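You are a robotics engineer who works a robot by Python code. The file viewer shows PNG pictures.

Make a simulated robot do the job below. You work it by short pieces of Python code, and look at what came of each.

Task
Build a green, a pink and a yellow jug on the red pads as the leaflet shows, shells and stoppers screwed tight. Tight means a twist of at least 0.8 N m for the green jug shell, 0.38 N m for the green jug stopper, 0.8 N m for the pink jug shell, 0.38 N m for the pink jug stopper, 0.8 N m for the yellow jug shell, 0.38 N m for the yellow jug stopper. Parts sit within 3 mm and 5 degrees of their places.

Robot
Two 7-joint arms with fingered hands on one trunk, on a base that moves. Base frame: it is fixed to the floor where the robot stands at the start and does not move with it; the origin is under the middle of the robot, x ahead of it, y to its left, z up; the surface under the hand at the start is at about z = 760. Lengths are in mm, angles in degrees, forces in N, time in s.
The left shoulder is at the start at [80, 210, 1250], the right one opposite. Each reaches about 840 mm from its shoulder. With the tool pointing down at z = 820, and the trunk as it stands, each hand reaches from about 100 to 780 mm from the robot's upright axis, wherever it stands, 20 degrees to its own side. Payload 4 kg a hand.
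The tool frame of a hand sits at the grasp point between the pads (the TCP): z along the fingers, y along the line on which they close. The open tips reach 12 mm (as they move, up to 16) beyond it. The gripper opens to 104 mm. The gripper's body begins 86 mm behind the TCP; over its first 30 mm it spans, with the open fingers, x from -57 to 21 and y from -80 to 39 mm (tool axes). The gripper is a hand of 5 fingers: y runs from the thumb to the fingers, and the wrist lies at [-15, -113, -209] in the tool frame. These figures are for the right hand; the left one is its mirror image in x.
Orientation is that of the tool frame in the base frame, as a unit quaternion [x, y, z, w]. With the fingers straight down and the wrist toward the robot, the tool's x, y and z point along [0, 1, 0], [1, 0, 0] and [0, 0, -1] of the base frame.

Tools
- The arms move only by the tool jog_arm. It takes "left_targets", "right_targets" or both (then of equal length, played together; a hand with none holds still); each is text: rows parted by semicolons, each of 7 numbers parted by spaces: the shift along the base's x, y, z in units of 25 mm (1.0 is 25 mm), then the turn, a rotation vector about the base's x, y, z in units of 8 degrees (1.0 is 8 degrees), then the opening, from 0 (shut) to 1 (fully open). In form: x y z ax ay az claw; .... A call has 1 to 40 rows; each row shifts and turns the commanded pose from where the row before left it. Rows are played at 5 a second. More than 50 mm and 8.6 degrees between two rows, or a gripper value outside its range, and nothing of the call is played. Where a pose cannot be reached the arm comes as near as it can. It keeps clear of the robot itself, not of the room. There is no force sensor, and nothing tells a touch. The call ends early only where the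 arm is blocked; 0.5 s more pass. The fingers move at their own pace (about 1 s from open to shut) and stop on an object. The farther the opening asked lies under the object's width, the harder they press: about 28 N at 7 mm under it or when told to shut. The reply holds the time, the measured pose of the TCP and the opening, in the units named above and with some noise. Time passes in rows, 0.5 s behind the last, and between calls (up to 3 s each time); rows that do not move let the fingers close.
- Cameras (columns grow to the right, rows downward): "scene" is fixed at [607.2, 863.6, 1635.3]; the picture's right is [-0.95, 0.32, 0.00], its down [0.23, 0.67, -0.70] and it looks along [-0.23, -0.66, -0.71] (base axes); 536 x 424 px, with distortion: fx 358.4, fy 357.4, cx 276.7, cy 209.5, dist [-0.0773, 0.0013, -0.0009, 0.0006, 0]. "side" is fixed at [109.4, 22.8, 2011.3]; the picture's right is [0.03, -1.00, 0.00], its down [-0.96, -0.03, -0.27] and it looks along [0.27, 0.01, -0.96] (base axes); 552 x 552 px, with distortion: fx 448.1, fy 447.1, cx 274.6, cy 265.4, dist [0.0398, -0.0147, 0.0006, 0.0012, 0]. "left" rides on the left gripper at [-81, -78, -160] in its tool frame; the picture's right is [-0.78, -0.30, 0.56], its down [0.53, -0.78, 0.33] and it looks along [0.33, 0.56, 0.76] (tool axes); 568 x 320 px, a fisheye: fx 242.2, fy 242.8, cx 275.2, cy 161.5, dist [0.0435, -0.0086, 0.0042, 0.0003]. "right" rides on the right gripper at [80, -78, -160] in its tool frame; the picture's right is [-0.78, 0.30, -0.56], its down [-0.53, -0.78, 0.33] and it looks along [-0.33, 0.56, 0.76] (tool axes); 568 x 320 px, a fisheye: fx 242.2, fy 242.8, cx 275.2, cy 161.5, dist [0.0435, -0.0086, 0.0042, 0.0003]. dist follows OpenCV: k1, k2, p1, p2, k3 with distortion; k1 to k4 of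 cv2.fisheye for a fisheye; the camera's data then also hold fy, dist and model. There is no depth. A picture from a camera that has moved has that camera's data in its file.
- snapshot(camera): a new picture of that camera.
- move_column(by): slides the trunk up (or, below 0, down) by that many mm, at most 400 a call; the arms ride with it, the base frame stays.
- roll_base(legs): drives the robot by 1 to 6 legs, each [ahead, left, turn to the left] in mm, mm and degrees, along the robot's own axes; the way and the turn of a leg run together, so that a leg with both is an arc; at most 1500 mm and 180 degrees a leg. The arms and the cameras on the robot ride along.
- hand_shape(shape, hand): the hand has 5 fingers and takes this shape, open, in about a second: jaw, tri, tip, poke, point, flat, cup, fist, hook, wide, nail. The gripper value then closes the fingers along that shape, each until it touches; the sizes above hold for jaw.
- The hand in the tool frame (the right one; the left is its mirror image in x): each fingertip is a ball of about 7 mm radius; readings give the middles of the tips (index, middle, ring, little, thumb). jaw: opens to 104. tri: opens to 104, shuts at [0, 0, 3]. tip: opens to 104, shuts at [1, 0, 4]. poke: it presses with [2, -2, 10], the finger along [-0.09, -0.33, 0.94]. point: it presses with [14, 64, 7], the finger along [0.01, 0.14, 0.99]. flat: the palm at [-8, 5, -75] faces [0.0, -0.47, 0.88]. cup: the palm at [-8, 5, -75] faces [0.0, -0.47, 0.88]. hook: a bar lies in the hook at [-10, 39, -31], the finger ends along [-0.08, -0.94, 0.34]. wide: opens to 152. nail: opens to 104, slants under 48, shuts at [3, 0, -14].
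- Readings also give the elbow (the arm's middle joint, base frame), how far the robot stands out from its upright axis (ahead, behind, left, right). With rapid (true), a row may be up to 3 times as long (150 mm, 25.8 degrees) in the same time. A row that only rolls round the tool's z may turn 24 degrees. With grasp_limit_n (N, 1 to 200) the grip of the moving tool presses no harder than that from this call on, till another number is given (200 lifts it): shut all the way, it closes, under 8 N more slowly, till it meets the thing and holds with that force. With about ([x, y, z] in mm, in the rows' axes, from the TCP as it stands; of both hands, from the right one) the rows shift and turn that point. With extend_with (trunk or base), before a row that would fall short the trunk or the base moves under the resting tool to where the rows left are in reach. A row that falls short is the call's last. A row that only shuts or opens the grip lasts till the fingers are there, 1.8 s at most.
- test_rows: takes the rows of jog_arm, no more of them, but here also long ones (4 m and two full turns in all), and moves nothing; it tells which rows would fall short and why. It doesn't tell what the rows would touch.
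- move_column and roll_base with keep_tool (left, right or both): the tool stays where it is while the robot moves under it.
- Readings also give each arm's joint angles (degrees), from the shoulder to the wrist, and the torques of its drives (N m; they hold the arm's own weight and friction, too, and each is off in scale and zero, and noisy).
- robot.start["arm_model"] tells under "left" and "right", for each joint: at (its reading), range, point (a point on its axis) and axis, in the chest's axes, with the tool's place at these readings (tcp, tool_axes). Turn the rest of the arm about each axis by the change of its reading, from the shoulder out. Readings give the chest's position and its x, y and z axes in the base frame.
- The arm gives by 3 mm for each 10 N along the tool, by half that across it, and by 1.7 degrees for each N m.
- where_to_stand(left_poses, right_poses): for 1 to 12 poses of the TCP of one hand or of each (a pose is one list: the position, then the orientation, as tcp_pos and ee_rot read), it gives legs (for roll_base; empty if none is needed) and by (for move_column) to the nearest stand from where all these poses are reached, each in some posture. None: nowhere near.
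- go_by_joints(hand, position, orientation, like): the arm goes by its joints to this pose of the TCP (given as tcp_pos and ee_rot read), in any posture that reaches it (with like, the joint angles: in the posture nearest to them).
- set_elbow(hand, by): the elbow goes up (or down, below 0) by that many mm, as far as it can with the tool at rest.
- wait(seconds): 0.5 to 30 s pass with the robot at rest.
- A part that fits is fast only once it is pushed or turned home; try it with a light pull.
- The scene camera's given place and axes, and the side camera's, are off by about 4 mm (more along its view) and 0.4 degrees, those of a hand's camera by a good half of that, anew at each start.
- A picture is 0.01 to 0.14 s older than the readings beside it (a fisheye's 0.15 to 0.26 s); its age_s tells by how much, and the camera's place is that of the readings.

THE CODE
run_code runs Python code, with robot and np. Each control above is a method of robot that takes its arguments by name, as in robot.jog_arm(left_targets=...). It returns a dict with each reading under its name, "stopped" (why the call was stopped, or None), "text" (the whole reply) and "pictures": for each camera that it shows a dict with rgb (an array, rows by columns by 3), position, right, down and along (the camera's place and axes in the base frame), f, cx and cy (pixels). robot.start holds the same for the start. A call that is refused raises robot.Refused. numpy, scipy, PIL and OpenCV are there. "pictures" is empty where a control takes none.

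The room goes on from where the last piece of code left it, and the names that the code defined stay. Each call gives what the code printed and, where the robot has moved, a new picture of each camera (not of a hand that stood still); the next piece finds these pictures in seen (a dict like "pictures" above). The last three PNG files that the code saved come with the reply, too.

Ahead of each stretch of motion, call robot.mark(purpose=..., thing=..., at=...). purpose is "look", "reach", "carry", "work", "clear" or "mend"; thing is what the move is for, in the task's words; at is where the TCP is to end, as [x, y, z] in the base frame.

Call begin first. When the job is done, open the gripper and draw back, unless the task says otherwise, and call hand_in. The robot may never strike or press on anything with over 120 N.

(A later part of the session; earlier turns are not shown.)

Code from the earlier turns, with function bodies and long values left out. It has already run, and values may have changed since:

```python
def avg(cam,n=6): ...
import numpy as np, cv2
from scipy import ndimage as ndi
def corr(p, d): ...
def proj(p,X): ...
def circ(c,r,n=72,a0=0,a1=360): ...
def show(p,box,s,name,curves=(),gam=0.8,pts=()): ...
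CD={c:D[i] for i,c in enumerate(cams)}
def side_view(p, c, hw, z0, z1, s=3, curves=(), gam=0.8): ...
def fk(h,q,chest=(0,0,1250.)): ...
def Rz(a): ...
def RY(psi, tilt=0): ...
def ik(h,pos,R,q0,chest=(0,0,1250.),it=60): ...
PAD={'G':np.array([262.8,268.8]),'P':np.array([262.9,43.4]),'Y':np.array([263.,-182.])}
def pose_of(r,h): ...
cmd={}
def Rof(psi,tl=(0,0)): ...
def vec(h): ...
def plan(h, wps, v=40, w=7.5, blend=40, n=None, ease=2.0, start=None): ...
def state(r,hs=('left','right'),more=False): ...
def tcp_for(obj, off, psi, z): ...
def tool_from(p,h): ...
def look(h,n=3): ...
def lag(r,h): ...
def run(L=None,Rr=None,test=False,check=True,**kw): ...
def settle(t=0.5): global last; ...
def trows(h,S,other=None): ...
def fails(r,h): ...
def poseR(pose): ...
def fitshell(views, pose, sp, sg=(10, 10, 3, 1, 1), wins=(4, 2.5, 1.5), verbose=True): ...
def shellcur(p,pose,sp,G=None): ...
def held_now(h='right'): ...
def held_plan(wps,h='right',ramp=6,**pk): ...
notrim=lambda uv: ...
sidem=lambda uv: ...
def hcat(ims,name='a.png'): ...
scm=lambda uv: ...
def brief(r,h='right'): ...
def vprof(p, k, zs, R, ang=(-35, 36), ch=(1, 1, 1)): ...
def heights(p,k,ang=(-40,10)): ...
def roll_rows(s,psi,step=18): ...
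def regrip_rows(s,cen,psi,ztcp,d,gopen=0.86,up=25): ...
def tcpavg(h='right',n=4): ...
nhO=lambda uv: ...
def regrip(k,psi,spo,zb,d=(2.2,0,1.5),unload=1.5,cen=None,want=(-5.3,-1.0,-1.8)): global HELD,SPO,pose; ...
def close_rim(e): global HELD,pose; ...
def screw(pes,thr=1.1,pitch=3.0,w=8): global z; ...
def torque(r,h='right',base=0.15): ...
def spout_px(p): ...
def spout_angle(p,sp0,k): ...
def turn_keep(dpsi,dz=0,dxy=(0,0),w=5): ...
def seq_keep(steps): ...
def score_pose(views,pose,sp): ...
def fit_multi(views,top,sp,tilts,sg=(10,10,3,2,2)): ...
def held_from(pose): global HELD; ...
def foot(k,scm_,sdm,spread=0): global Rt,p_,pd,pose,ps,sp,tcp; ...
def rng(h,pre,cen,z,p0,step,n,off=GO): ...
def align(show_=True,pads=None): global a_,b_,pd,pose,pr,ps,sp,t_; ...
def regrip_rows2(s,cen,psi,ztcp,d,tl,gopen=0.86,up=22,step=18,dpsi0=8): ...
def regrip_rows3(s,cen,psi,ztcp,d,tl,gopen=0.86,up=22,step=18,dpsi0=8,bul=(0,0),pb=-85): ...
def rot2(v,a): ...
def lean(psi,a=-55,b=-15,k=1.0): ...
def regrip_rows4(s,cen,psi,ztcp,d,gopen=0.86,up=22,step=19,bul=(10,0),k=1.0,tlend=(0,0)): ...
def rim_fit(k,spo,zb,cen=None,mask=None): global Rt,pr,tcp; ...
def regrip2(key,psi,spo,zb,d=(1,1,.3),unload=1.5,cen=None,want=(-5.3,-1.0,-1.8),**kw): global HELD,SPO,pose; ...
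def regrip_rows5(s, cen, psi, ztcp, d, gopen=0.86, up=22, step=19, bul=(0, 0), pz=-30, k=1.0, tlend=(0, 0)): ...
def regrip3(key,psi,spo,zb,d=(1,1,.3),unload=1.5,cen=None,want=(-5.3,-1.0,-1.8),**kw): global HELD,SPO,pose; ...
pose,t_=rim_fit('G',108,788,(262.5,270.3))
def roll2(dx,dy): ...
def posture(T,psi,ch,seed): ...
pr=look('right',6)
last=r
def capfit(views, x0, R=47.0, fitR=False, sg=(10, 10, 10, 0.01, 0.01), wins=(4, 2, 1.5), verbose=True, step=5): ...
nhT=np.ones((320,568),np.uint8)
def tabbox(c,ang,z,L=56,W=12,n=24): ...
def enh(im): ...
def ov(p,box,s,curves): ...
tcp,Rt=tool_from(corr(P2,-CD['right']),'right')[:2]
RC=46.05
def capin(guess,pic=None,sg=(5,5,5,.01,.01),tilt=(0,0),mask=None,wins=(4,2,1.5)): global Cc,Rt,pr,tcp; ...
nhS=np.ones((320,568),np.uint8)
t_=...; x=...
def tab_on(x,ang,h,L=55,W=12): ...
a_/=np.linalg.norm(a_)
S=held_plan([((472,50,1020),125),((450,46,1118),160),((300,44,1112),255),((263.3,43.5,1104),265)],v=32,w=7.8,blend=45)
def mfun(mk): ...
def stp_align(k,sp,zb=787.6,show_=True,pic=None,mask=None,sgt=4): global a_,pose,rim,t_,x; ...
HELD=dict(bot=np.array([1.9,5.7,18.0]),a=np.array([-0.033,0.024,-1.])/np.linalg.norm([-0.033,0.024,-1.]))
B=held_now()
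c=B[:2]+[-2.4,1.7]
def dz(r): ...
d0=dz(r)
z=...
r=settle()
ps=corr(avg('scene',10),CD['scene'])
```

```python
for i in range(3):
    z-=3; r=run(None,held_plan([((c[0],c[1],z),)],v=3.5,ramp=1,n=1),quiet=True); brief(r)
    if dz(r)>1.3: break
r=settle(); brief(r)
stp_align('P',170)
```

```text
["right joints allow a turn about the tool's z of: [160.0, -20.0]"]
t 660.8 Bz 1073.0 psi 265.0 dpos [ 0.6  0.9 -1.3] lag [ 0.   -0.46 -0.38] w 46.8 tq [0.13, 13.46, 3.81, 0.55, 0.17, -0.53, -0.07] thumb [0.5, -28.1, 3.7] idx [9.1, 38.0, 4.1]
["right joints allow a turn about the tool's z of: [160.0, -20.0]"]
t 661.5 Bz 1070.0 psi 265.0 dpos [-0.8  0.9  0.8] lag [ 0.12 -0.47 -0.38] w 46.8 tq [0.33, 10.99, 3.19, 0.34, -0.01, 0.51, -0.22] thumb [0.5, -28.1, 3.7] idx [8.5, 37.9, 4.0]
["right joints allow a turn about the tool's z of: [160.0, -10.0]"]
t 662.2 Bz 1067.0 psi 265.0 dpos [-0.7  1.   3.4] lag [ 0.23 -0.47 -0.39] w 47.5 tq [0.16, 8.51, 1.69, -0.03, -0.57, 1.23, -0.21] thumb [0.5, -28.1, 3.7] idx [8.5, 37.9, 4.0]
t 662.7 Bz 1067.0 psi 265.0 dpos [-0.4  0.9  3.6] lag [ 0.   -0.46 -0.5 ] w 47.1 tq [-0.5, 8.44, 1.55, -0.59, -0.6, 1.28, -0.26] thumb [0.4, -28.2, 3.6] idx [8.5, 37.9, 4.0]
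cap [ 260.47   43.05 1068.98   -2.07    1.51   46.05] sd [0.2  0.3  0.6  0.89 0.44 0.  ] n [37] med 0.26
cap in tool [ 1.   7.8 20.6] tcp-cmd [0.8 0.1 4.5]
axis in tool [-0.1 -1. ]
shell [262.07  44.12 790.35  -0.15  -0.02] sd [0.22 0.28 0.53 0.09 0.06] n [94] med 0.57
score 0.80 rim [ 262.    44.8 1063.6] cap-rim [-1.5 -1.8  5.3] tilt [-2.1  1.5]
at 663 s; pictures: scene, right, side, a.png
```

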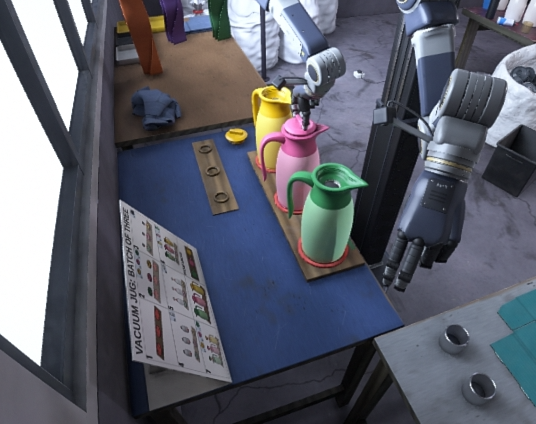

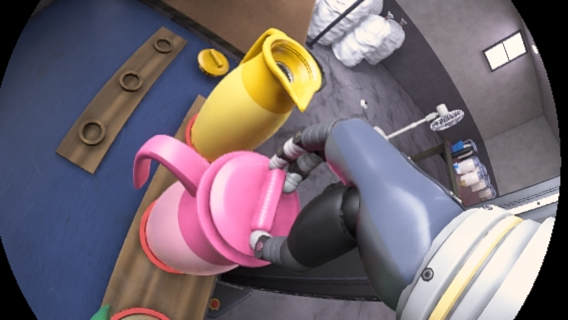

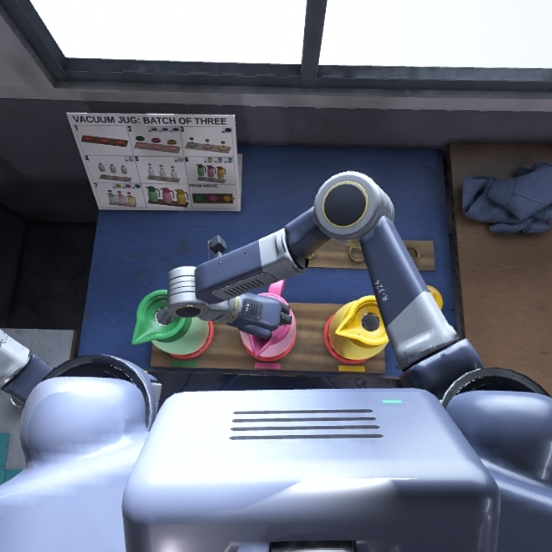

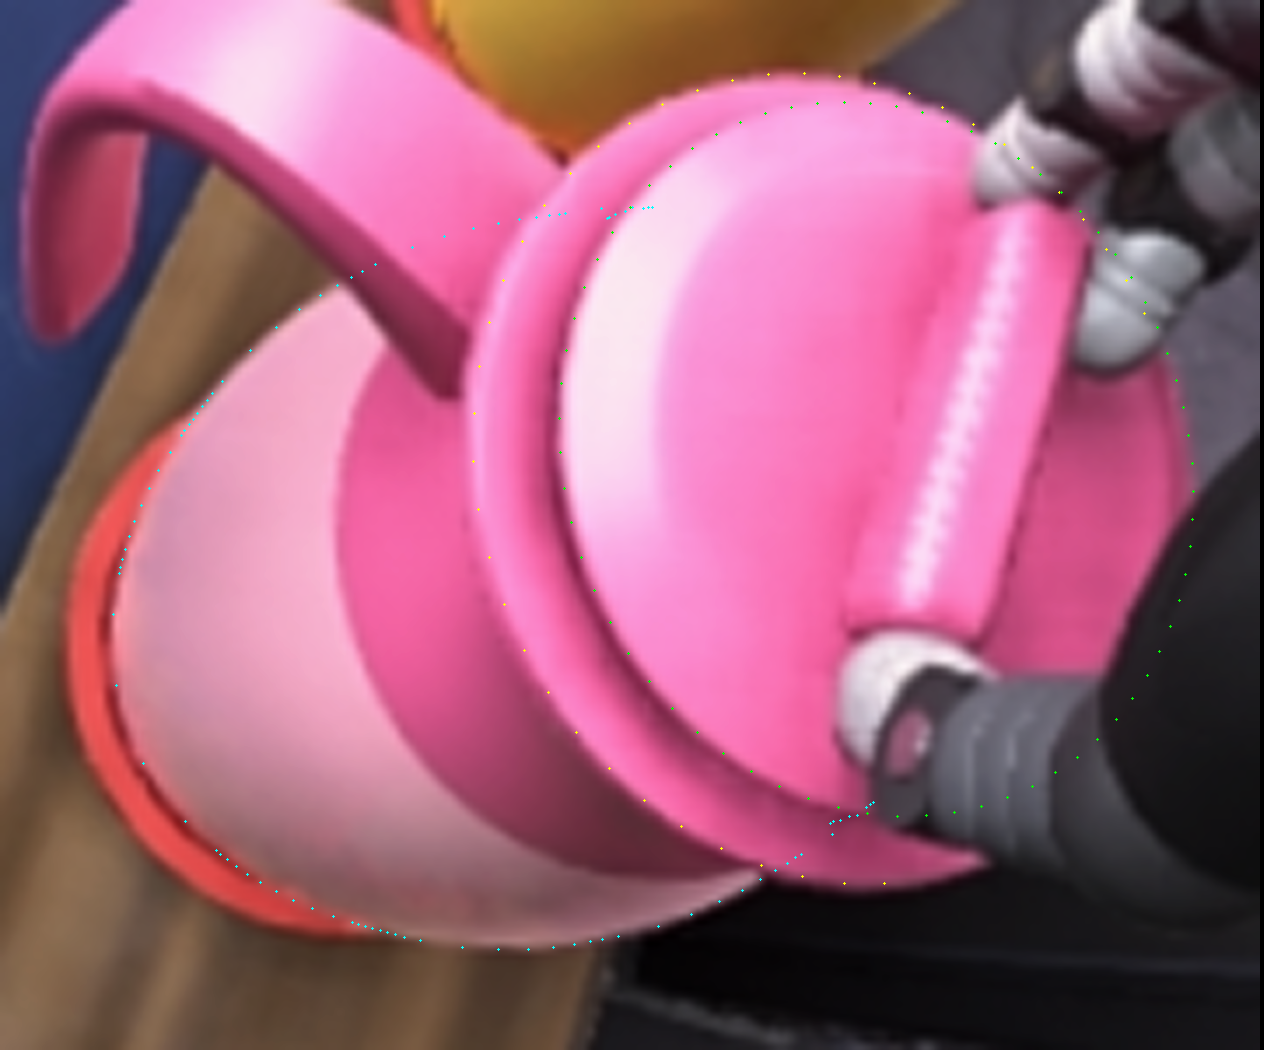

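```python
robot.mark(purpose='work',thing='pink jug stopper',at=[262,44,1086])
HELD=dict(bot=np.array([1.4,6.6,18.5]),a=np.array([-0.025,0.016,-1.])/np.linalg.norm([-0.025,0.016,-1.])); B=held_now(); print(B)
c=np.array([261.2,44.0]); z=B[2]+2.8; L0=-0.38
def sscrew(pes,thr=0.55,pitch=3.0,w=8):
    global z
    for pe in pes:
        z-=pitch*(cmd['right']['psi']-pe)/360
        r=run(None,held_plan([((c[0],c[1],z),pe)],w=w,ramp=3,ease=.2),quiet=True); brief(r); print('    mid',r['right_fingertips'][1],'T %.2f %.2f'%torque(r,base=L0))
        if lag(r,'right')[2]-L0>thr: return True
    return False
t0=sscrew([225,165,105])
r=settle(); stp_align('P',170)
```

```text
[ 260.17   44.13 1066.54]
["right joints allow a turn about the tool's z of: [120.0, -60.0]"]
t 664.4 Bz 1069.0 psi 225.0 dpos [0.2 1.3 0.7] lag [-0.52 -0.23 -0.02] w 46.3 tq [1.25, 11.82, 3.04, 0.44, -0.21, 0.12, 0.06] thumb [0.4, -28.2, 3.6] idx [8.5, 37.9, 4.0]
    mid [-9.2, 26.5, 3.3] T 0.21 0.08
["right joints allow a turn about the tool's z of: [60.0, -120.0]"]
t 666.5 Bz 1068.5 psi 165.0 dpos [-0.8  3.2  1.7] lag [ 0.07 -0.08 -0.12] w 46.6 tq [-0.18, 8.97, 2.27, 1.51, 0.18, -0.15, 0.05] thumb [-0.3, -28.8, 3.1] idx [7.9, 37.8, 4.3]
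    mid [-9.2, 26.5, 3.3] T 0.16 0.06
["right joints allow a turn about the tool's z of: [0.0, 0.0]"]
t 668.6 Bz 1068.0 psi 105.0 dpos [1.4 4.2 1.9] lag [-0.1   0.26 -0.05] w 46.9 tq [0.27, 8.88, 1.55, 2.1, 0.15, 0.16, 0.06] thumb [-0.3, -28.8, 3.1] idx [7.9, 37.8, 4.3]
    mid [-9.2, 26.5, 3.3] T 0.19 0.08
cap [ 261.45   46.01 1069.41   -0.13    0.77   46.05] sd [0.16 0.38 0.68 0.83 0.63 0.  ] n [36] med 0.42
cap in tool [ 0.8  6.  17.6] tcp-cmd [-0.4  2.5  0.5]
axis in tool [-2.   0.7]
shell [260.55  45.04 789.16  -0.04   0.18] sd [0.23 0.2  0.6  0.07 0.09] n [91] med 0.36
score 0.95 rim [ 261.4   45.2 1062.5] cap-rim [0.1 0.8 7. ] tilt [-0.1  0.8]
at 669 s; pictures: scene, right, side, a.png
```

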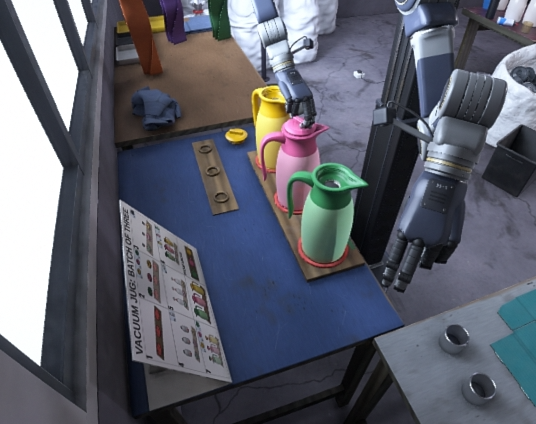

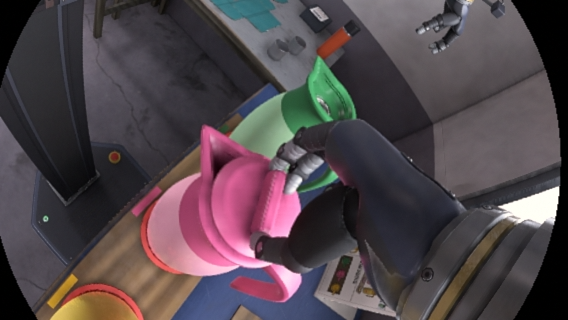

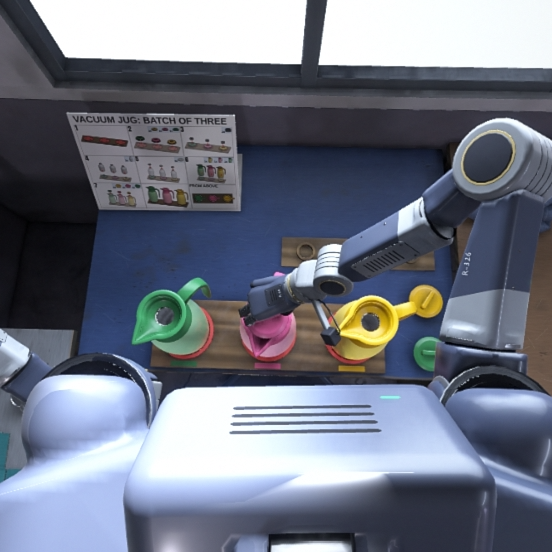

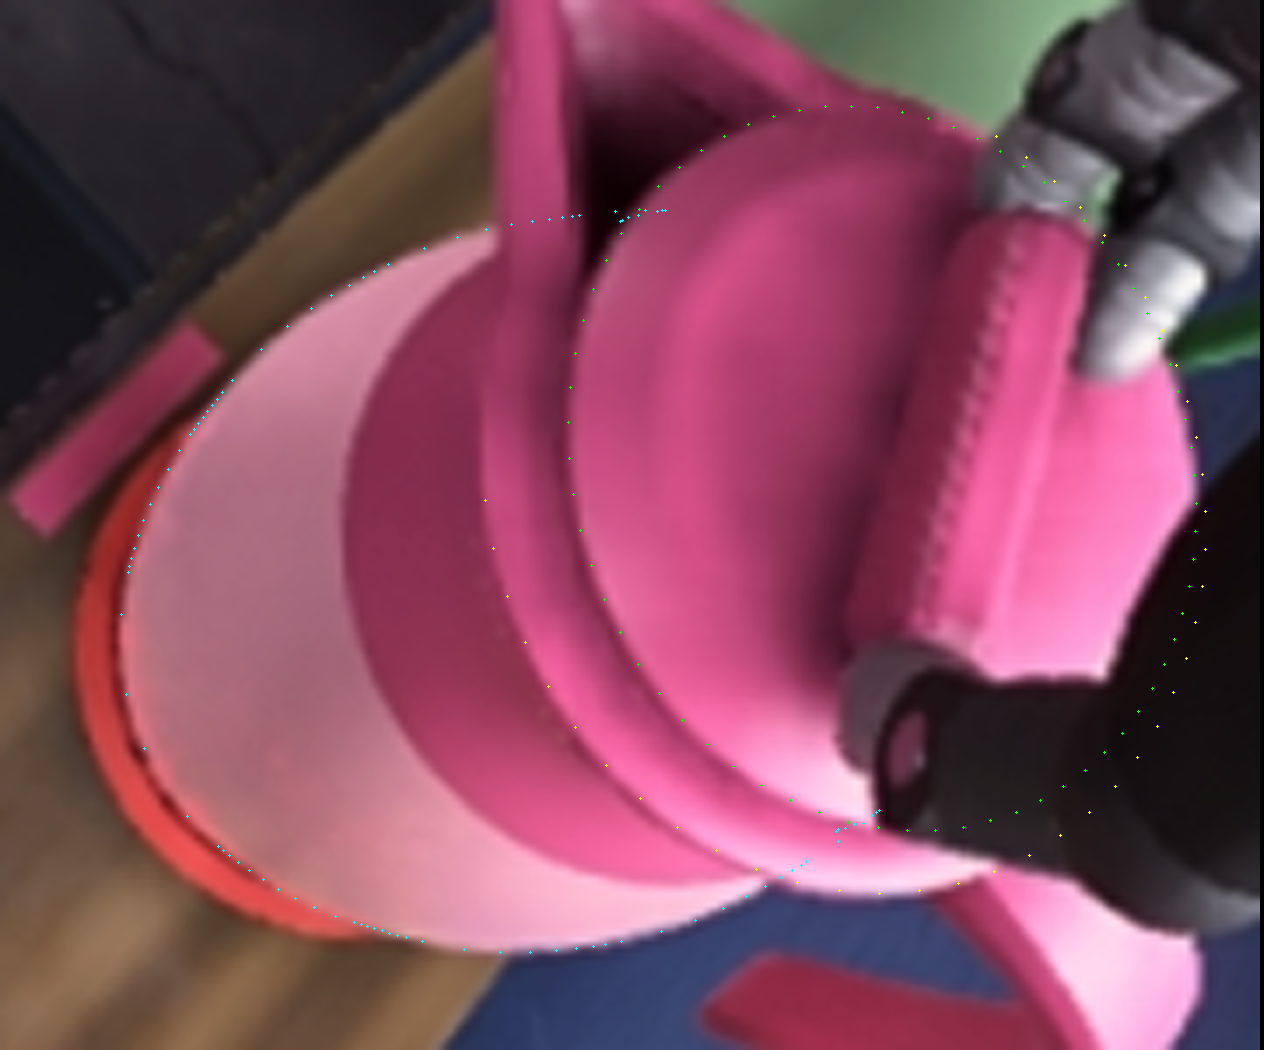

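```python
print(last['right_joint angles'])
c=np.array([261.3,43.2])
t0=sscrew([55,15,-25,-62]); print(last['right_joint angles'])
r=settle(); stp_align('P',170)
```

```text
[3.9, 101.7, -143.5, 110.4, 112.3, 2.1, -31.5]
7 rows: right hand would fall short: row 3, 4, 5, 6, 7 (row 3: joint 3, 5 at its end (1 is at the shoulder); short by 2.0 mm and 4.0 degrees; another posture of the arm reaches the last pose; with extend_with the robot looks for a place from which the rows are in reach)

Traceback (most recent call last):
  File "code260", line 3, in <module>
    t0=sscrew([55,15,-25,-62]); print(last['right_joint angles'])
  File "code259", line 8, in sscrew
    r=run(None,held_plan([((c[0],c[1],z),pe)],w=w,ramp=3,ease=.2),quiet=True); brief(r); print('    mid',r['right_fingertips'][1],'T %.2f %.2f'%torque(r,base=L0))
  File "code30", line 10, in run
    print(b.getvalue()); raise RuntimeError('not in reach; nothing moved')
                         ^^^^^^^^^^^^^^^^^^^^^^^^^^^^^^^^^^^^^^^^^^^^^^^^^
RuntimeError: not in reach; nothing moved
at 669 s; pictures: scene, side
```

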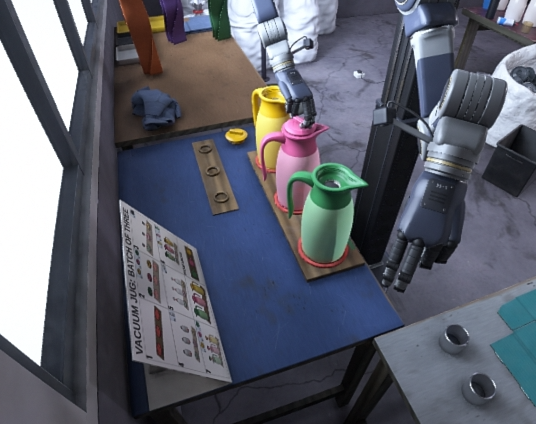

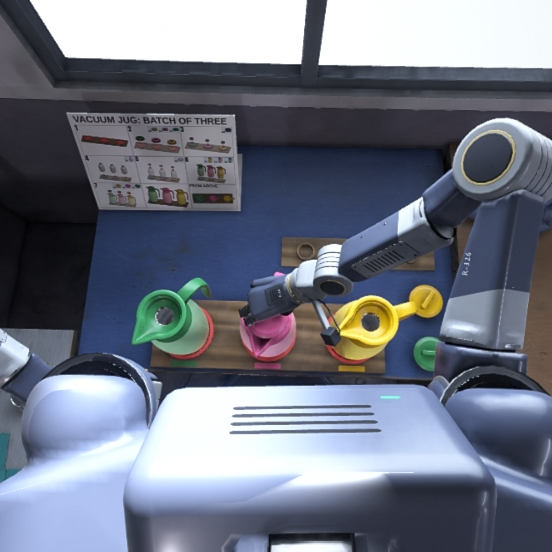

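```python
z=held_now()[2]; print(last['right_elbow'])
r=robot.set_elbow(hand='right',by=-140); last=r; print(r['stopped']); state(r,['right'],True)
S=held_plan([((c[0],c[1],z-1.4),-62)],w=8,ramp=3,ease=.2); print(fails(trows('right',S),'right'))
```

```text
[365.6, -240.1, 1535.9]
None
right t 669.8 pos [ 265.2   40.6 1088.1] cmd [ 263.89   37.58 1086.43] dpos [1.31 3.02 1.67] psi 105.0 drot [-0.08  0.15 -0.18] w 47.0 elb [367.0, -241.6, 1538.2]
   tips [[8.2, 38.0, 3.5], [-9.2, 26.5, 3.3], [-25.2, -4.3, -64.5], [-36.9, -5.7, -70.1], [-0.4, -28.5, 3.5]] 
   q [3.9, 101.6, -143.4, 110.4, 112.3, 2.1, -31.6] tq [0.44, 8.17, 1.63, 2.09, 0.13, -0.27, 0.13] chest [1.0, 5.3, 1459.7]
([2, 3, 4, 5, 6, 7, 8, 9, 10, 11, 12, 13, 14, 15, 16, 17, 18, 19, 20], '(row 3: joint 3, 5 at its end (1 is at the shoulder); short by 2.0 mm and 4.0 degrees; ano')
at 670 s; pictures: scene, side
```

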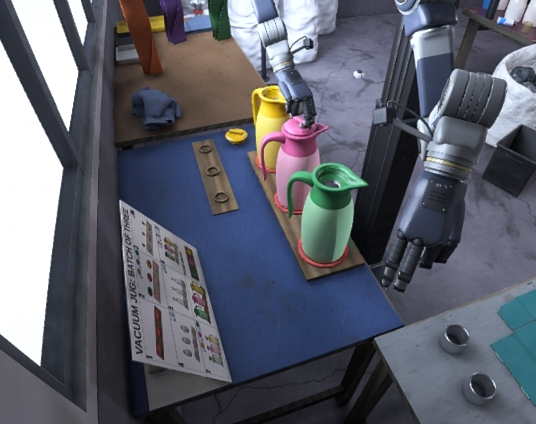

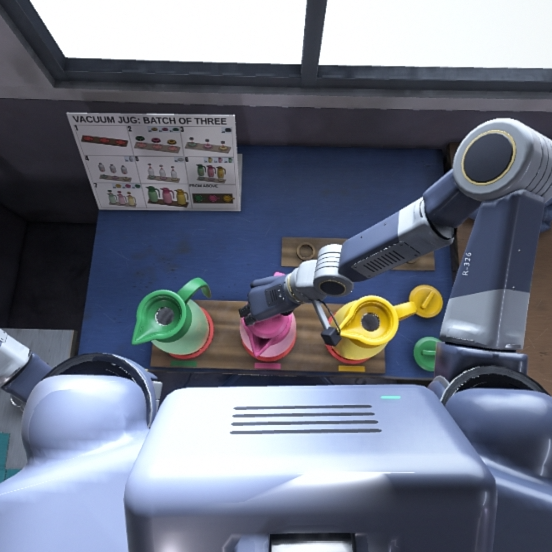

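```python
print([l for l in last['text'].split('\n') if not l.startswith(('left_','right_','chest'))])
q=np.array(last['right_joint angles']); ch=np.array(last['chest position']); P_,R_,pts,ax=fk('right',q,ch)
def nullmove(q,n=30,step=2.0,sign=-1):
    out=[]; P0,R0,_,_=fk('right',q,ch)
    for i in range(n):
        p,Rc,pts,axs=fk('right',q,ch); J=np.r_[np.cross(axs,p-pts).T/300,axs.T]; v=np.linalg.svd(J)[2][-1]
        if out: v*=np.sign(v@vp)
        else:
            dzz=fk('right',q+v*.5,ch)[2][3][2]-pts[3][2]; v*=np.sign(dzz)*sign
        vp=v; q,e=ik('right',P0,R0,q+v*step,ch); out.append(np.r_[q,fk('right',q,ch)[2][3][2],e*1e3])
    return np.array(out)
print(nullmove(q,60,4)[::5].round(0))
for pe in (112,120,130,140):
    S=held_plan([((c[0],c[1],z),pe)],w=8,ramp=3,ease=.2); qq=q
    for s_ in S: qq,e=ik('right',s_[:3],Rof(s_[3],s_[5:7]),qq,ch)
    print(pe,qq.round(0),fails(trows('right',S),'right'))
```

```text
['t: 669.8', 'right hand out of reach, approached as far as the arm can: row 1', 'trunk travel left (down, up): [-834.0, 6.0]', 'robot x, y, heading: [1.1, 4.2, 0.1]', 'stands out: [428.0, 270.0, 682.0, 307.0]']
[[   4.  101. -143.  110.  115.    2.  -35. 1535.    0.]
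 [   5.  101. -143.  110.  129.    1.  -49. 1533.    0.]
 [   5.  101. -142.  110.  143.    1.  -63. 1532.    0.]
 [   5.  101. -142.  110.  157.    1.  -77. 1531.    0.]
 [   5.  100. -142.  110.  171.    1.  -92. 1530.    0.]
 [   5.  100. -142.  110.  175.    1.  -96. 1530.    0.]
 [   6.  100. -142.  110.  189.    1. -110. 1529.    0.]
 [   6.  100. -141.  110.  203.    1. -124. 1529.    0.]
 [   6.  100. -141.  110.  217.    1. -138. 1528.    0.]
 [   5.  100. -142.  110.  175.    1.  -96. 1530.    0.]
 [   6.  100. -142.  110.  189.    1. -110. 1529.    0.]
 [   6.  100. -141.  110.  203.    1. -124. 1529.    0.]]
112 [  16.   91. -130.  108.  107.  -17.  -43.] ([], '')
120 [  18.   86. -125.  104.  112.  -28.  -57.] ([], '')
130 [  18.   82. -120.  100.  116.  -39.  -69.] ([], '')
140 [  15.   80. -117.   95.  118.  -48.  -79.] ([], '')
at 670 s; pictures: scene, side
```

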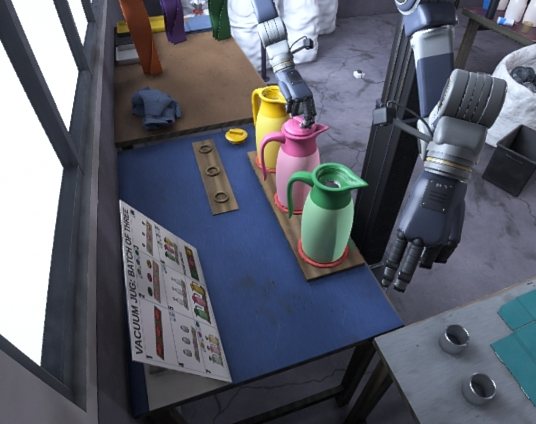

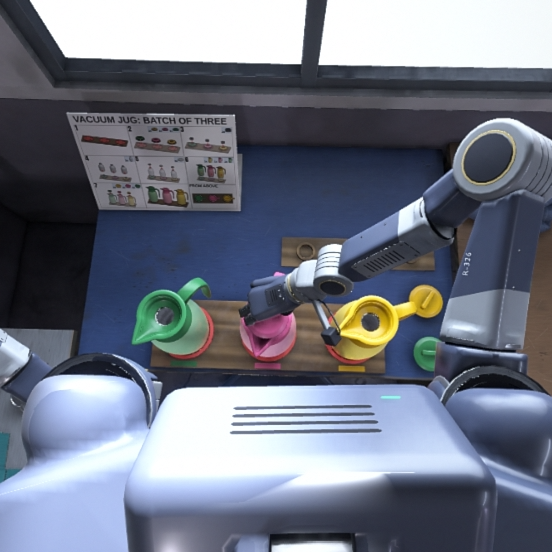

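```python
robot.mark(purpose='work',thing='pink jug stopper',at=[262,44,1087])
s=vec('right'); s1=s.copy(); s1[2]+=2.5; s1[4]=0.66
WO=np.array([-4.5,0.0]); WG=0.305
T=tcp_for((261.5,43.4),WO,168,1104)
P=plan('right',[((s[0],s[1],1103),110,None,(0,0)),(T,168,WG)],start=s1,v=12,w=8,blend=6,ease=1)
P[:,4]=np.where(P[:,2]<1101.5,0.66,P[:,4])
r=run(None,np.r_[[s1],P],more=True)
E=r['right_elbow'][2]
if E>1350:
    r=robot.set_elbow(hand='right',by=float(1325-E)); last=r; state(r,['right'],True)
r=settle()
HELD=dict(bot=np.array([-4.5,0,34.0]),a=np.array([0,0,-1.]))
nhW2=np.ones((320,568),np.uint8); cv2.fillPoly(nhW2,[np.array([(256,208),(284,215),(300,200),(272,205),(258,172),(270,150),(330,110),(568,110),(568,320),(300,320),(256,262)],np.int32)],0)
stp_align('P',170,mask=nhW2,sgt=.3)
hcat([ov(pr,(195,150,310,275),8,[Cc,tab_on(x,105,17.5),tab_on(x,105,6.5)])],'b.png')
```

```text
["right joints allow a turn about the tool's z of: [60.0, -120.0]"]
right t 673.1 pos [ 259.2   42.2 1100.9] cmd [ 260.56   39.   1104.  ] dpos [-1.36  3.2  -3.1 ] psi 168.0 drot [-0.48  0.05 -0.34] w 30.9 elb [373.6, -247.6, 1422.5]
   tips [[9.1, 22.8, 4.1], [-8.2, 22.1, 4.8], [-24.4, -7.5, -55.7], [-35.7, -8.7, -62.2], [0.2, -24.0, 2.8]] 
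   q [3.8, 82.3, -112.7, 87.5, 122.7, -67.1, -97.2] tq [-0.01, 10.84, 4.16, 1.23, 0.8, -0.07, 0.0] chest [1.4, 4.6, 1457.4]
right t 674.3 pos [ 259.3   42.  1101. ] cmd [ 260.56   39.   1104.  ] dpos [-1.26  3.   -3.  ] psi 168.0 drot [-0.57 -0.02 -0.34] w 30.9 elb [342.0, -268.6, 1326.7]
   tips [[9.1, 22.8, 4.1], [-8.2, 22.1, 4.8], [-24.4, -7.5, -55.7], [-35.7, -8.7, -62.2], [0.2, -24.0, 2.8]] 
   q [8.5, 63.3, -93.6, 87.4, 100.4, -85.0, -90.0] tq [-0.37, 10.26, 4.21, 2.81, 1.05, 0.04, 0.06] chest [1.1, 5.6, 1459.4]
cap [ 261.11   47.96 1067.73    1.7     1.69   46.05] sd [0.18 0.21 0.65 0.6  0.85 0.  ] n [38] med 0.32
cap in tool [-8.1  0.1 33. ] tcp-cmd [-1.1  1.4 -3.2]
axis in tool [ 1.9 -2.2]
shell [261.35  45.97 789.64  -0.    -0.02] sd [0.24 0.21 0.85 0.07 0.1 ] n [84] med 0.41
score 0.87 rim [ 261.2   46.  1062.9] cap-rim [-0.1  2.   4.8] tilt [1.7 1.7]
at 675 s; pictures: scene, right, side, a.png, b.png
```

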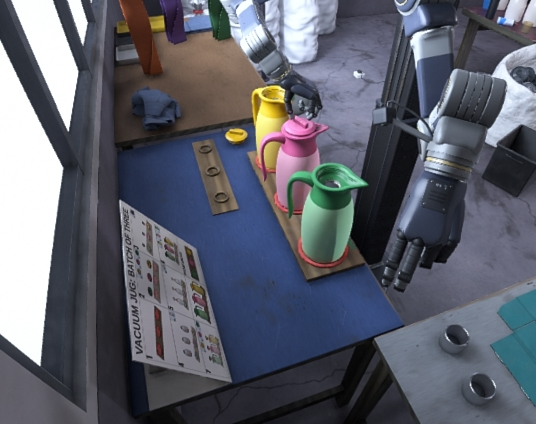

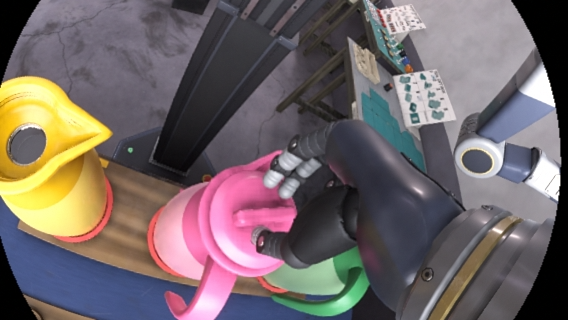

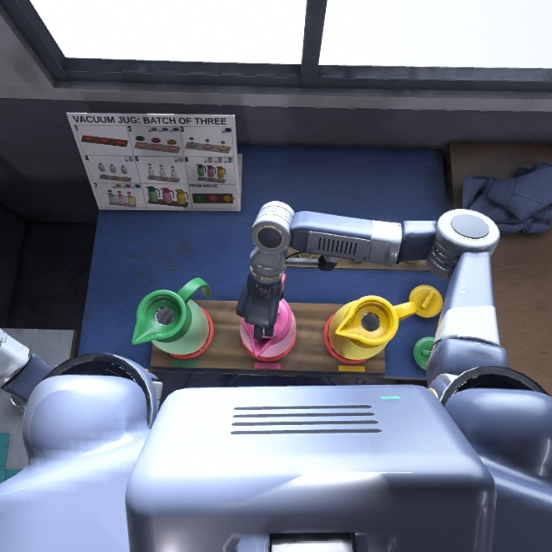

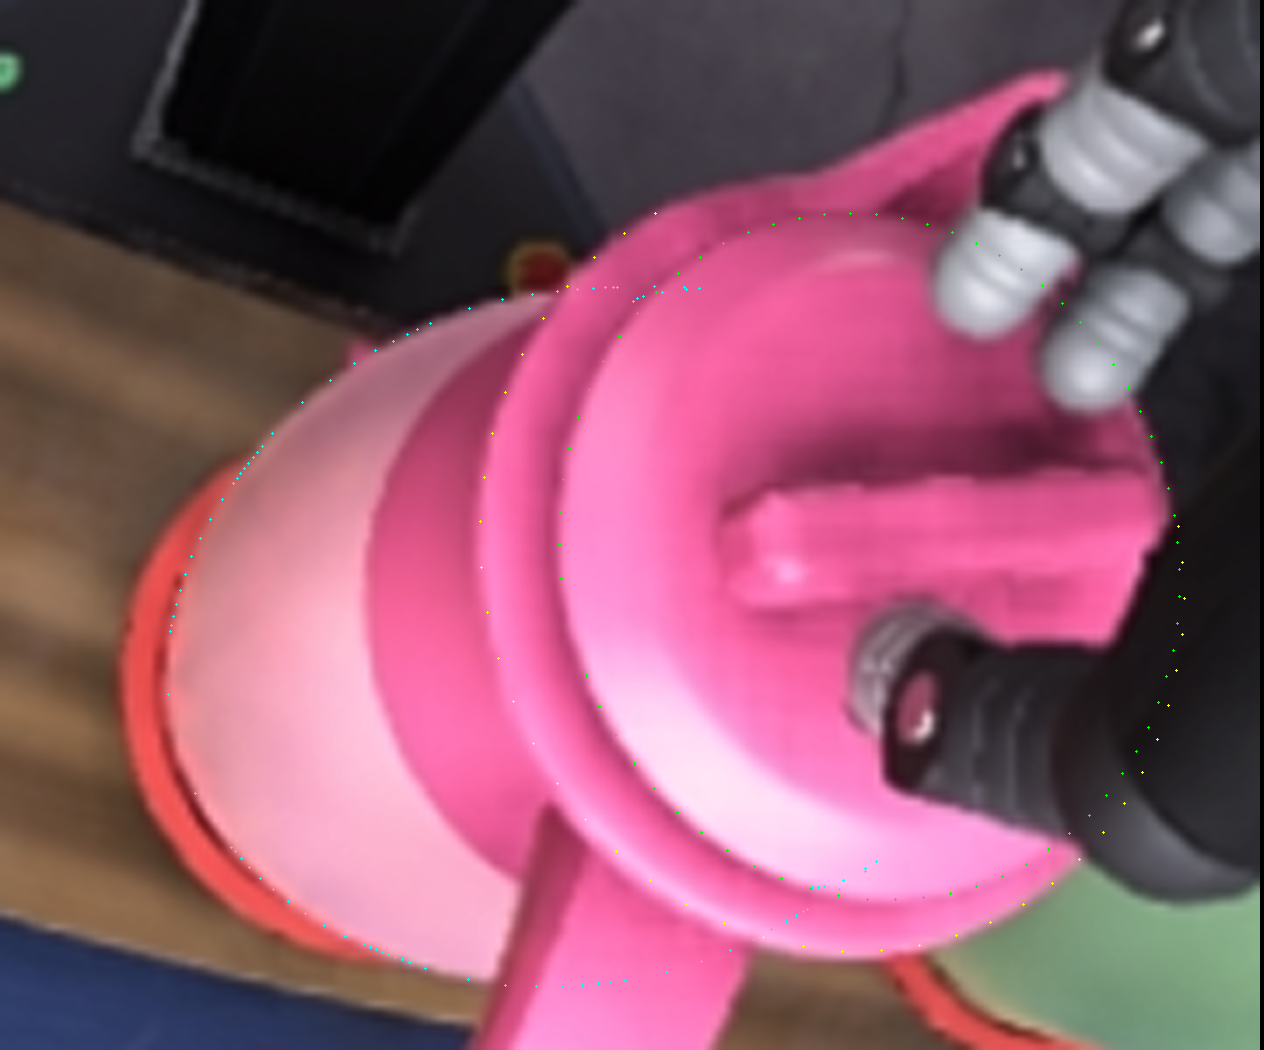

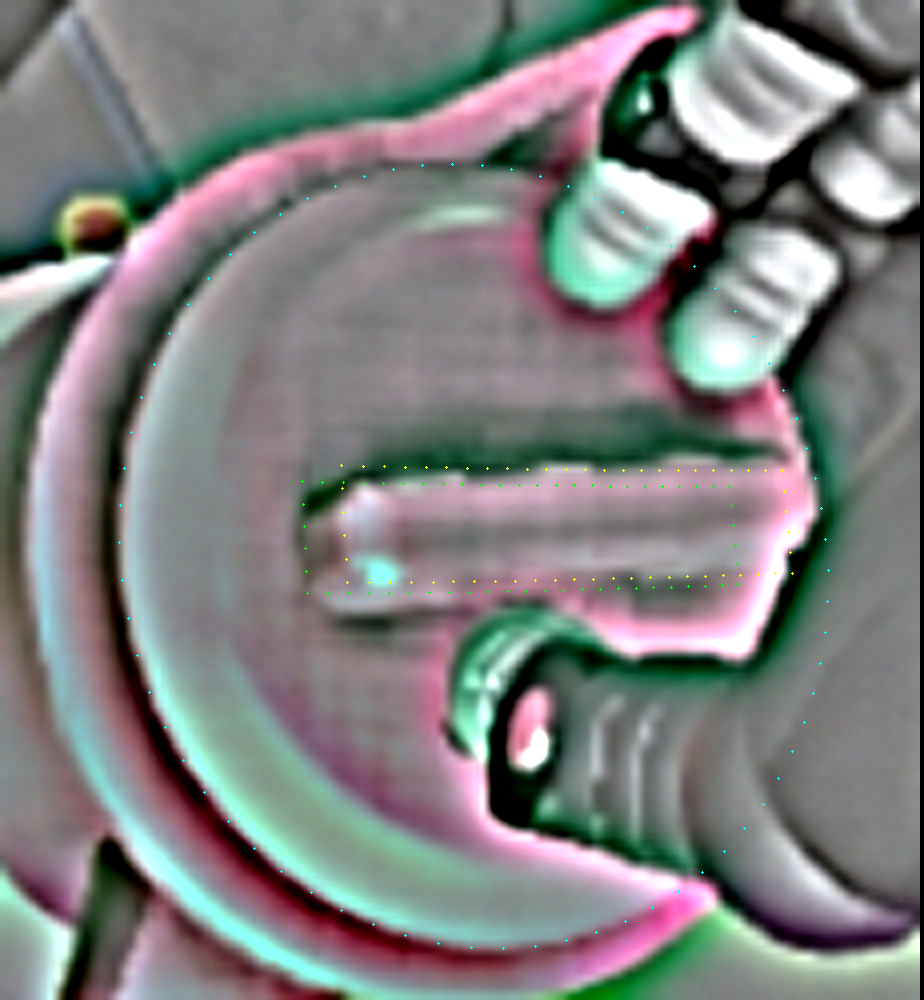

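```python
c=cmd['right']['p'][:2]+(RY(168)@np.array([-6.3,-0.3,0]))[:2]; print(c)
HELD=dict(bot=np.array([-4.1,-0.9,18.0]),a=np.array([0,0,-1.])); z=cmd['right']['p'][2]-13.3-18; L0=-0.34
r=run(None,held_plan([((c[0],c[1],z),166)],v=6,ramp=1,ease=1),quiet=True); brief(r)
t0=sscrew([125,85,45],thr=0.6,pitch=3.5)
r=settle(); HELD0=dict(HELD); stp_align('P',170,mask=nhW2,sgt=.3)
```

```text
[262.17  45.1 ]
["right joints allow a turn about the tool's z of: [230.0, -120.0]"]
t 676.0 Bz 1072.7 psi 166.0 dpos [-0.2  0.2 -1. ] lag [-0.16  0.02 -0.13] w 31.9 tq [-0.3, 9.44, 3.55, 2.33, 0.56, 0.01, 0.01] thumb [0.2, -24.0, 2.8] idx [9.1, 22.8, 4.1]
["right joints allow a turn about the tool's z of: [180.0, -160.0]"]
t 677.7 Bz 1072.3 psi 125.0 dpos [ 0.8  2.4 -0.9] lag [-0.4   0.12 -0.09] w 31.8 tq [-0.01, 6.67, 2.89, 3.48, 0.52, 0.33, 0.11] thumb [0.2, -24.0, 2.8] idx [8.5, 23.3, 3.4]
    mid [-8.9, 22.9, 4.1] T 0.15 0.14
["right joints allow a turn about the tool's z of: [140.0, -200.0]"]
t 679.4 Bz 1071.9 psi 85.0 dpos [ 0.2  3.2 -0.7] lag [ 0.25  0.45 -0.16] w 32.0 tq [-0.87, 4.8, 2.49, 4.25, 0.51, 0.5, 0.11] thumb [0.2, -24.0, 2.8] idx [8.8, 23.2, 3.9]
    mid [-7.4, 23.6, 3.5] T 0.11 0.14
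["right joints allow a turn about the tool's z of: [100.0, -240.0]"]
t 681.2 Bz 1071.5 psi 45.0 dpos [ 0.6  2.1 -2.6] lag [ 0.33  0.49 -0.28] w 30.5 tq [0.2, 1.85, 0.39, 4.3, 0.1, 0.62, 0.16] thumb [0.2, -24.0, 2.8] idx [8.8, 23.2, 3.9]
    mid [-9.0, 22.3, 4.4] T 0.03 0.20
cap [ 265.92   44.37 1062.17    0.04   -5.2    46.05] sd [0.37 0.14 0.94 0.31 1.57 0.  ] n [31] med 0.60
cap in tool [-6.1  1.2 25.6] tcp-cmd [ 1.1 -0.9 -1.7]
axis in tool [ 4.2 -3.8]
shell [262.08  42.79 788.53  -0.16   0.23] sd [0.22 0.24 0.54 0.09 0.08] n [81] med 0.39
score 0.83 rim [ 263.2   43.5 1061.8] cap-rim [2.7 0.8 0.3] tilt [ 0.  -5.2]
at 682 s; pictures: scene, right, side, a.png
```

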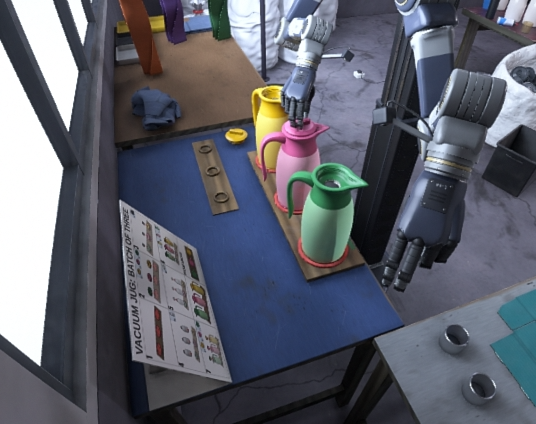

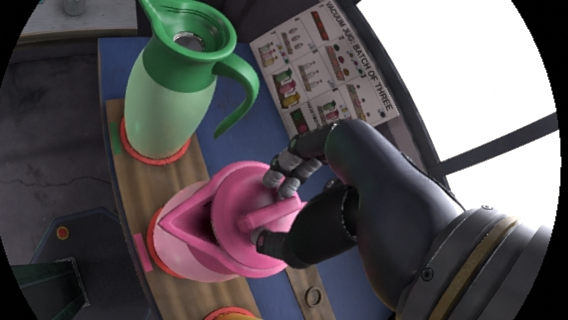

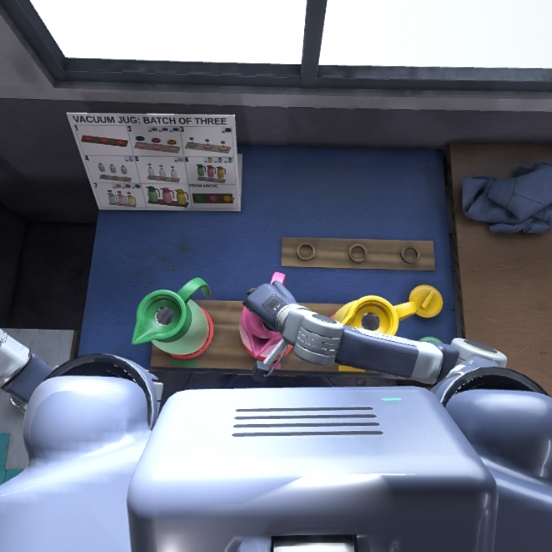

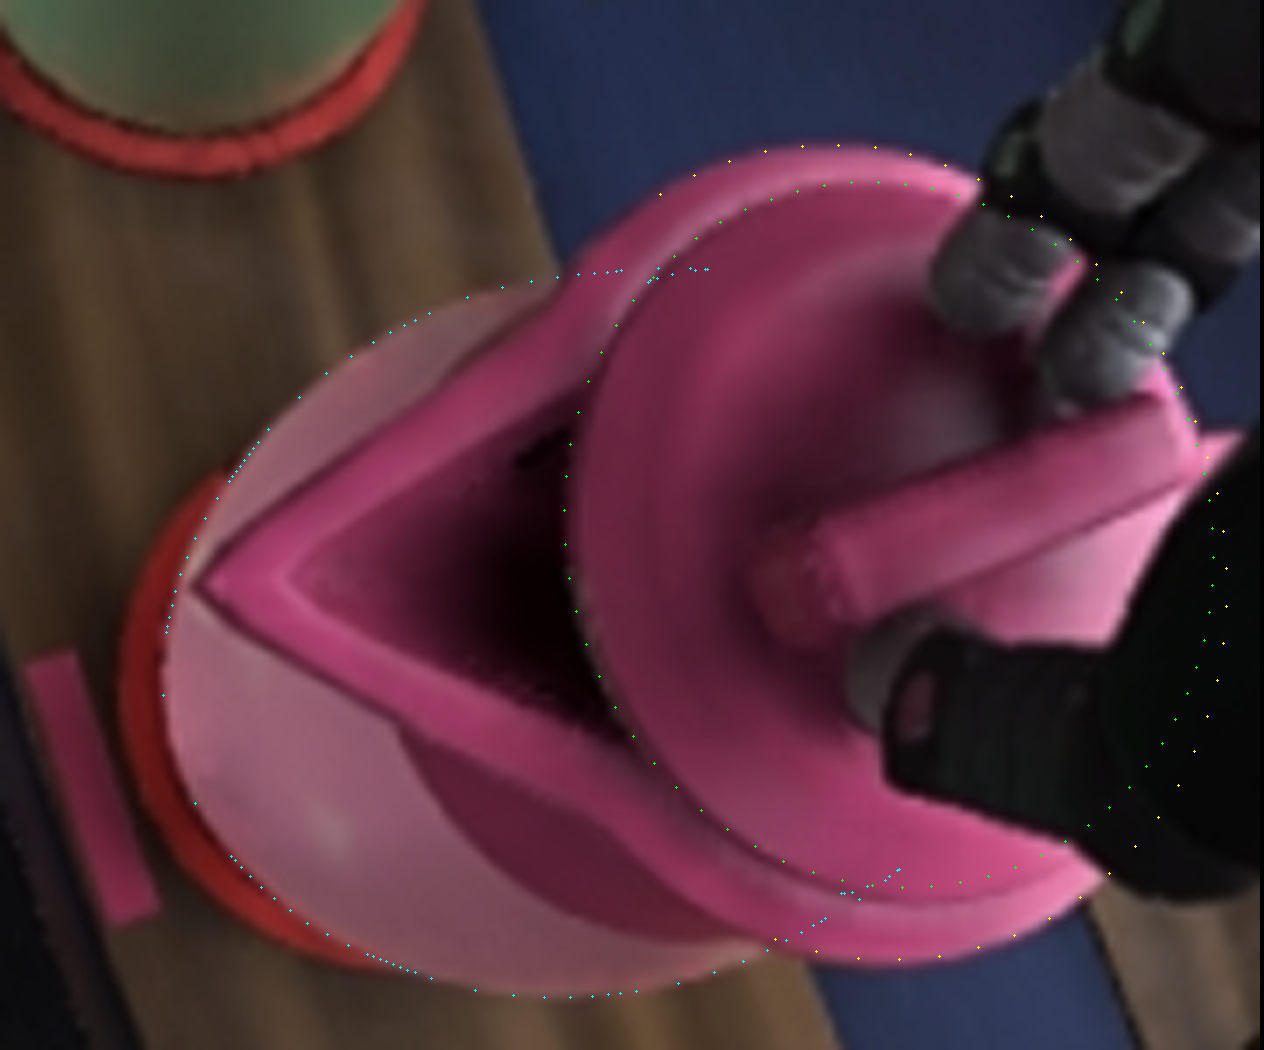

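```python
def jugfit(k,sp,pic=None,zb=788.3,capr=50):
    global pr,tcp,Rt,pose,rim
    pr=pic or look('right',6); tcp,Rt=tool_from(corr(pr,-CD['right']),'right')[:2]
    mk=nhT.copy(); cv2.fillPoly(mk,[np.round(proj(pr,circ((*PAD[k],1067),capr))).astype(np.int32)],0); mk=mfun(mk); best=[]
    for dx,dy in [(0,0),(3,0),(-3,0),(0,3),(0,-3)]:
        po,E=fitshell([(pr,'brnc',mk,.4)],np.r_[PAD[k]+[dx,dy],zb,0,0],sp,sg=(10,10,1.,.3,.3),wins=(3,2,1.5),verbose=False); best.append((score_pose([(pr,'brnc',mk,.4)],po,sp),po))
    best.sort(key=lambda b:-b[0]); pose,E=fitshell([(pr,'brnc',mk,.4)],best[0][1],sp,sg=(10,10,1.,.3,.3),wins=(2,1.5))
    rim=pose[:3]+273.3*poseR(pose)[:,2]; return best[0][0]
def capz(k,sp,pic=None,mask=None,show_=True,th=None):
    global x,t_,Cc
    sc=jugfit(k,sp,pic); ax=poseR(pose)[:,2]; ph=np.radians(np.arange(0,360,3)); N=np.c_[np.cos(ph),np.sin(ph),0*ph]@poseR(pose).T
    near=((pr['position']-rim)[:2]@N[:,:2].T)>0.3*np.linalg.norm((pr['position']-rim)[:2]); mk=mfun(nhW2 if mask is None else mask)
    im=pr['f32'] if 'f32' in pr else pr['rgb'].astype(np.float32); lum=np.log(im.mean(2)+5); hs=np.arange(-4,14,.25); g=[]
    for h in hs:
        a=proj(pr,rim+h*ax+N*(RC-.6)); b=proj(pr,rim+h*ax+N*(RC+.6)); m=near&mk(a)
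        g.append(np.mean((ndi.map_coordinates(lum,[a[:,1],a[:,0]],order=3)-ndi.map_coordinates(lum,[b[:,1],b[:,0]],order=3))[m]))
    g=np.array(g); h=hs[g.argmax()]; x=np.r_[rim+h*ax,pose[3:5]]; Cc=x[:3]+N*RC; t_=Rt.T@(x[:3]-tcp)
    print('score %.2f'%sc,'cap above rim %.2f'%h,'(%.2f)'%g.max(),'in tool',t_.round(1),'tcp-cmd',(tcp-cmd['right']['p']).round(1))
    if show_: hcat([show(pr,(180,145,320,290),7,None,shellcur(pr,pose,sp)[1:2]+[Cc[::2]]+([tab_on(x,th,17.5)] if th is not None else []),0.9)])
    return h
h=capz('P',170,pic=pr,th=45-46)
```

```text
shell [262.08  42.73 788.29  -0.18   0.23] sd [0.22 0.24 0.52 0.09 0.08] n [81] med 0.35
score 0.82 cap above rim 2.75 (0.18) in tool [-4.7 -1.3 23.4] tcp-cmd [ 1.1 -0.9 -1.7]
at 682 s; pictures: a.png
```

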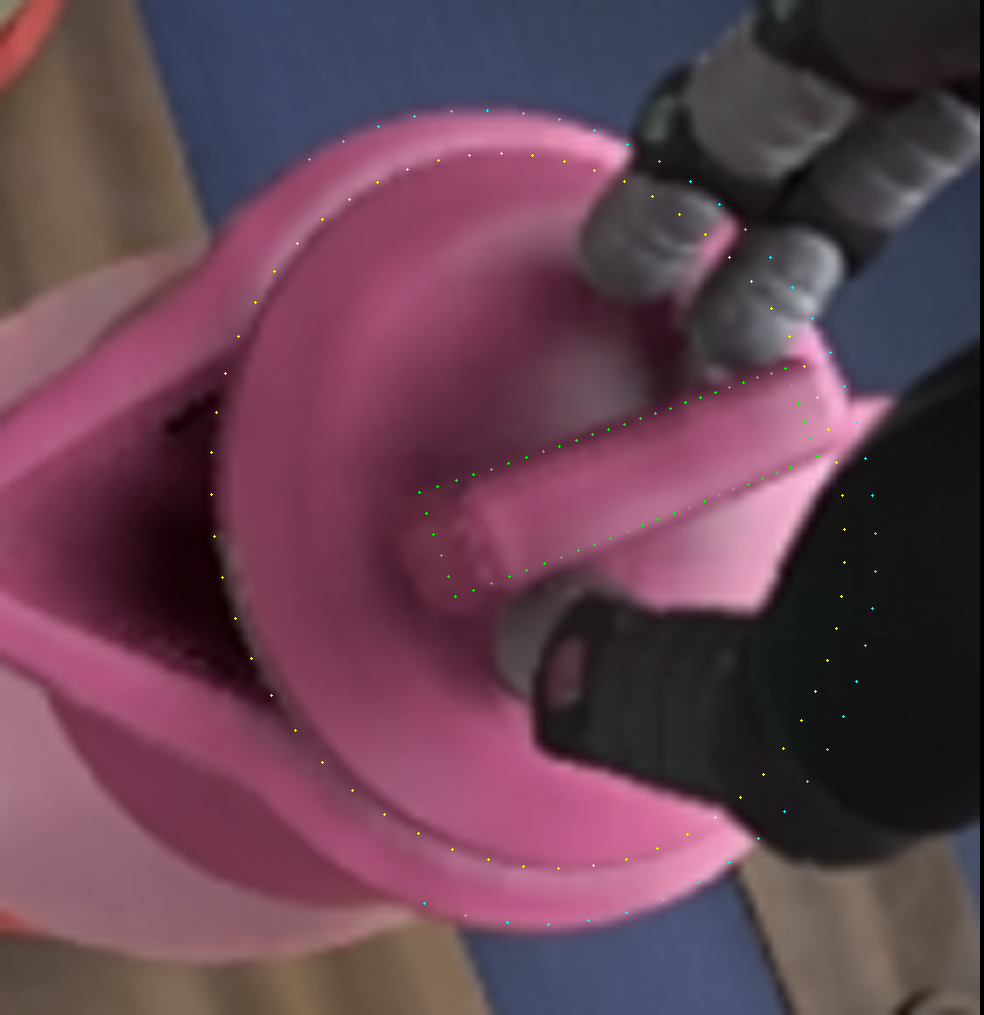

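```python
z-=2.5
t0=sscrew([10,-25,-62],thr=0.6,pitch=3.5); r=settle(); print(last['right_joint angles'])
h=capz('P',170,th=cmd['right']['psi']-46)
```

```text
["right joints allow a turn about the tool's z of: [60.0, -270.0]"]
t 683.4 Bz 1068.7 psi 10.0 dpos [-0.5  1.1 -0.8] lag [ 0.41 -0.05 -0.02] w 32.8 tq [-0.22, -1.6, -0.25, 2.65, 0.51, 0.13, 0.01] thumb [0.2, -24.0, 2.8] idx [8.1, 22.9, 4.3]
    mid [-7.7, 22.8, 3.8] T 0.19 0.01
["right joints allow a turn about the tool's z of: [20.0, -310.0]"]
t 684.9 Bz 1068.3 psi -25.0 dpos [0.5 0.1 1.4] lag [ 0.34 -0.32 -0.07] w 32.9 tq [-0.18, -4.22, -0.86, 3.07, 0.6, 0.29, 0.16] thumb [-1.2, -24.3, 2.5] idx [9.3, 22.4, 4.1]
    mid [-7.7, 22.8, 3.8] T 0.16 0.20
["right joints allow a turn about the tool's z of: [100.0, -350.0]"]
t 686.4 Bz 1068.0 psi -62.0 dpos [ 1.8  2.  -0.2] lag [-0.06 -0.72  0.96] w 31.0 tq [0.61, -7.44, -0.02, 2.31, 0.66, -1.28, 0.27] thumb [-10.3, -23.2, 2.2] idx [8.1, 18.6, 2.4]
    mid [-6.5, 25.9, 4.1] T 0.77 0.34
[65.4, -34.8, -116.6, 89.0, -70.0, -111.7, 96.6]
shell [260.02  44.94 788.92   0.11  -0.06] sd [0.21 0.2  0.57 0.07 0.08] n [96] med 0.37
score 0.99 cap above rim 7.75 (0.28) in tool [-9.2  0.7 16.2] tcp-cmd [1.1 3.2 0.2]
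at 687 s; pictures: scene, right, side, a.png
```

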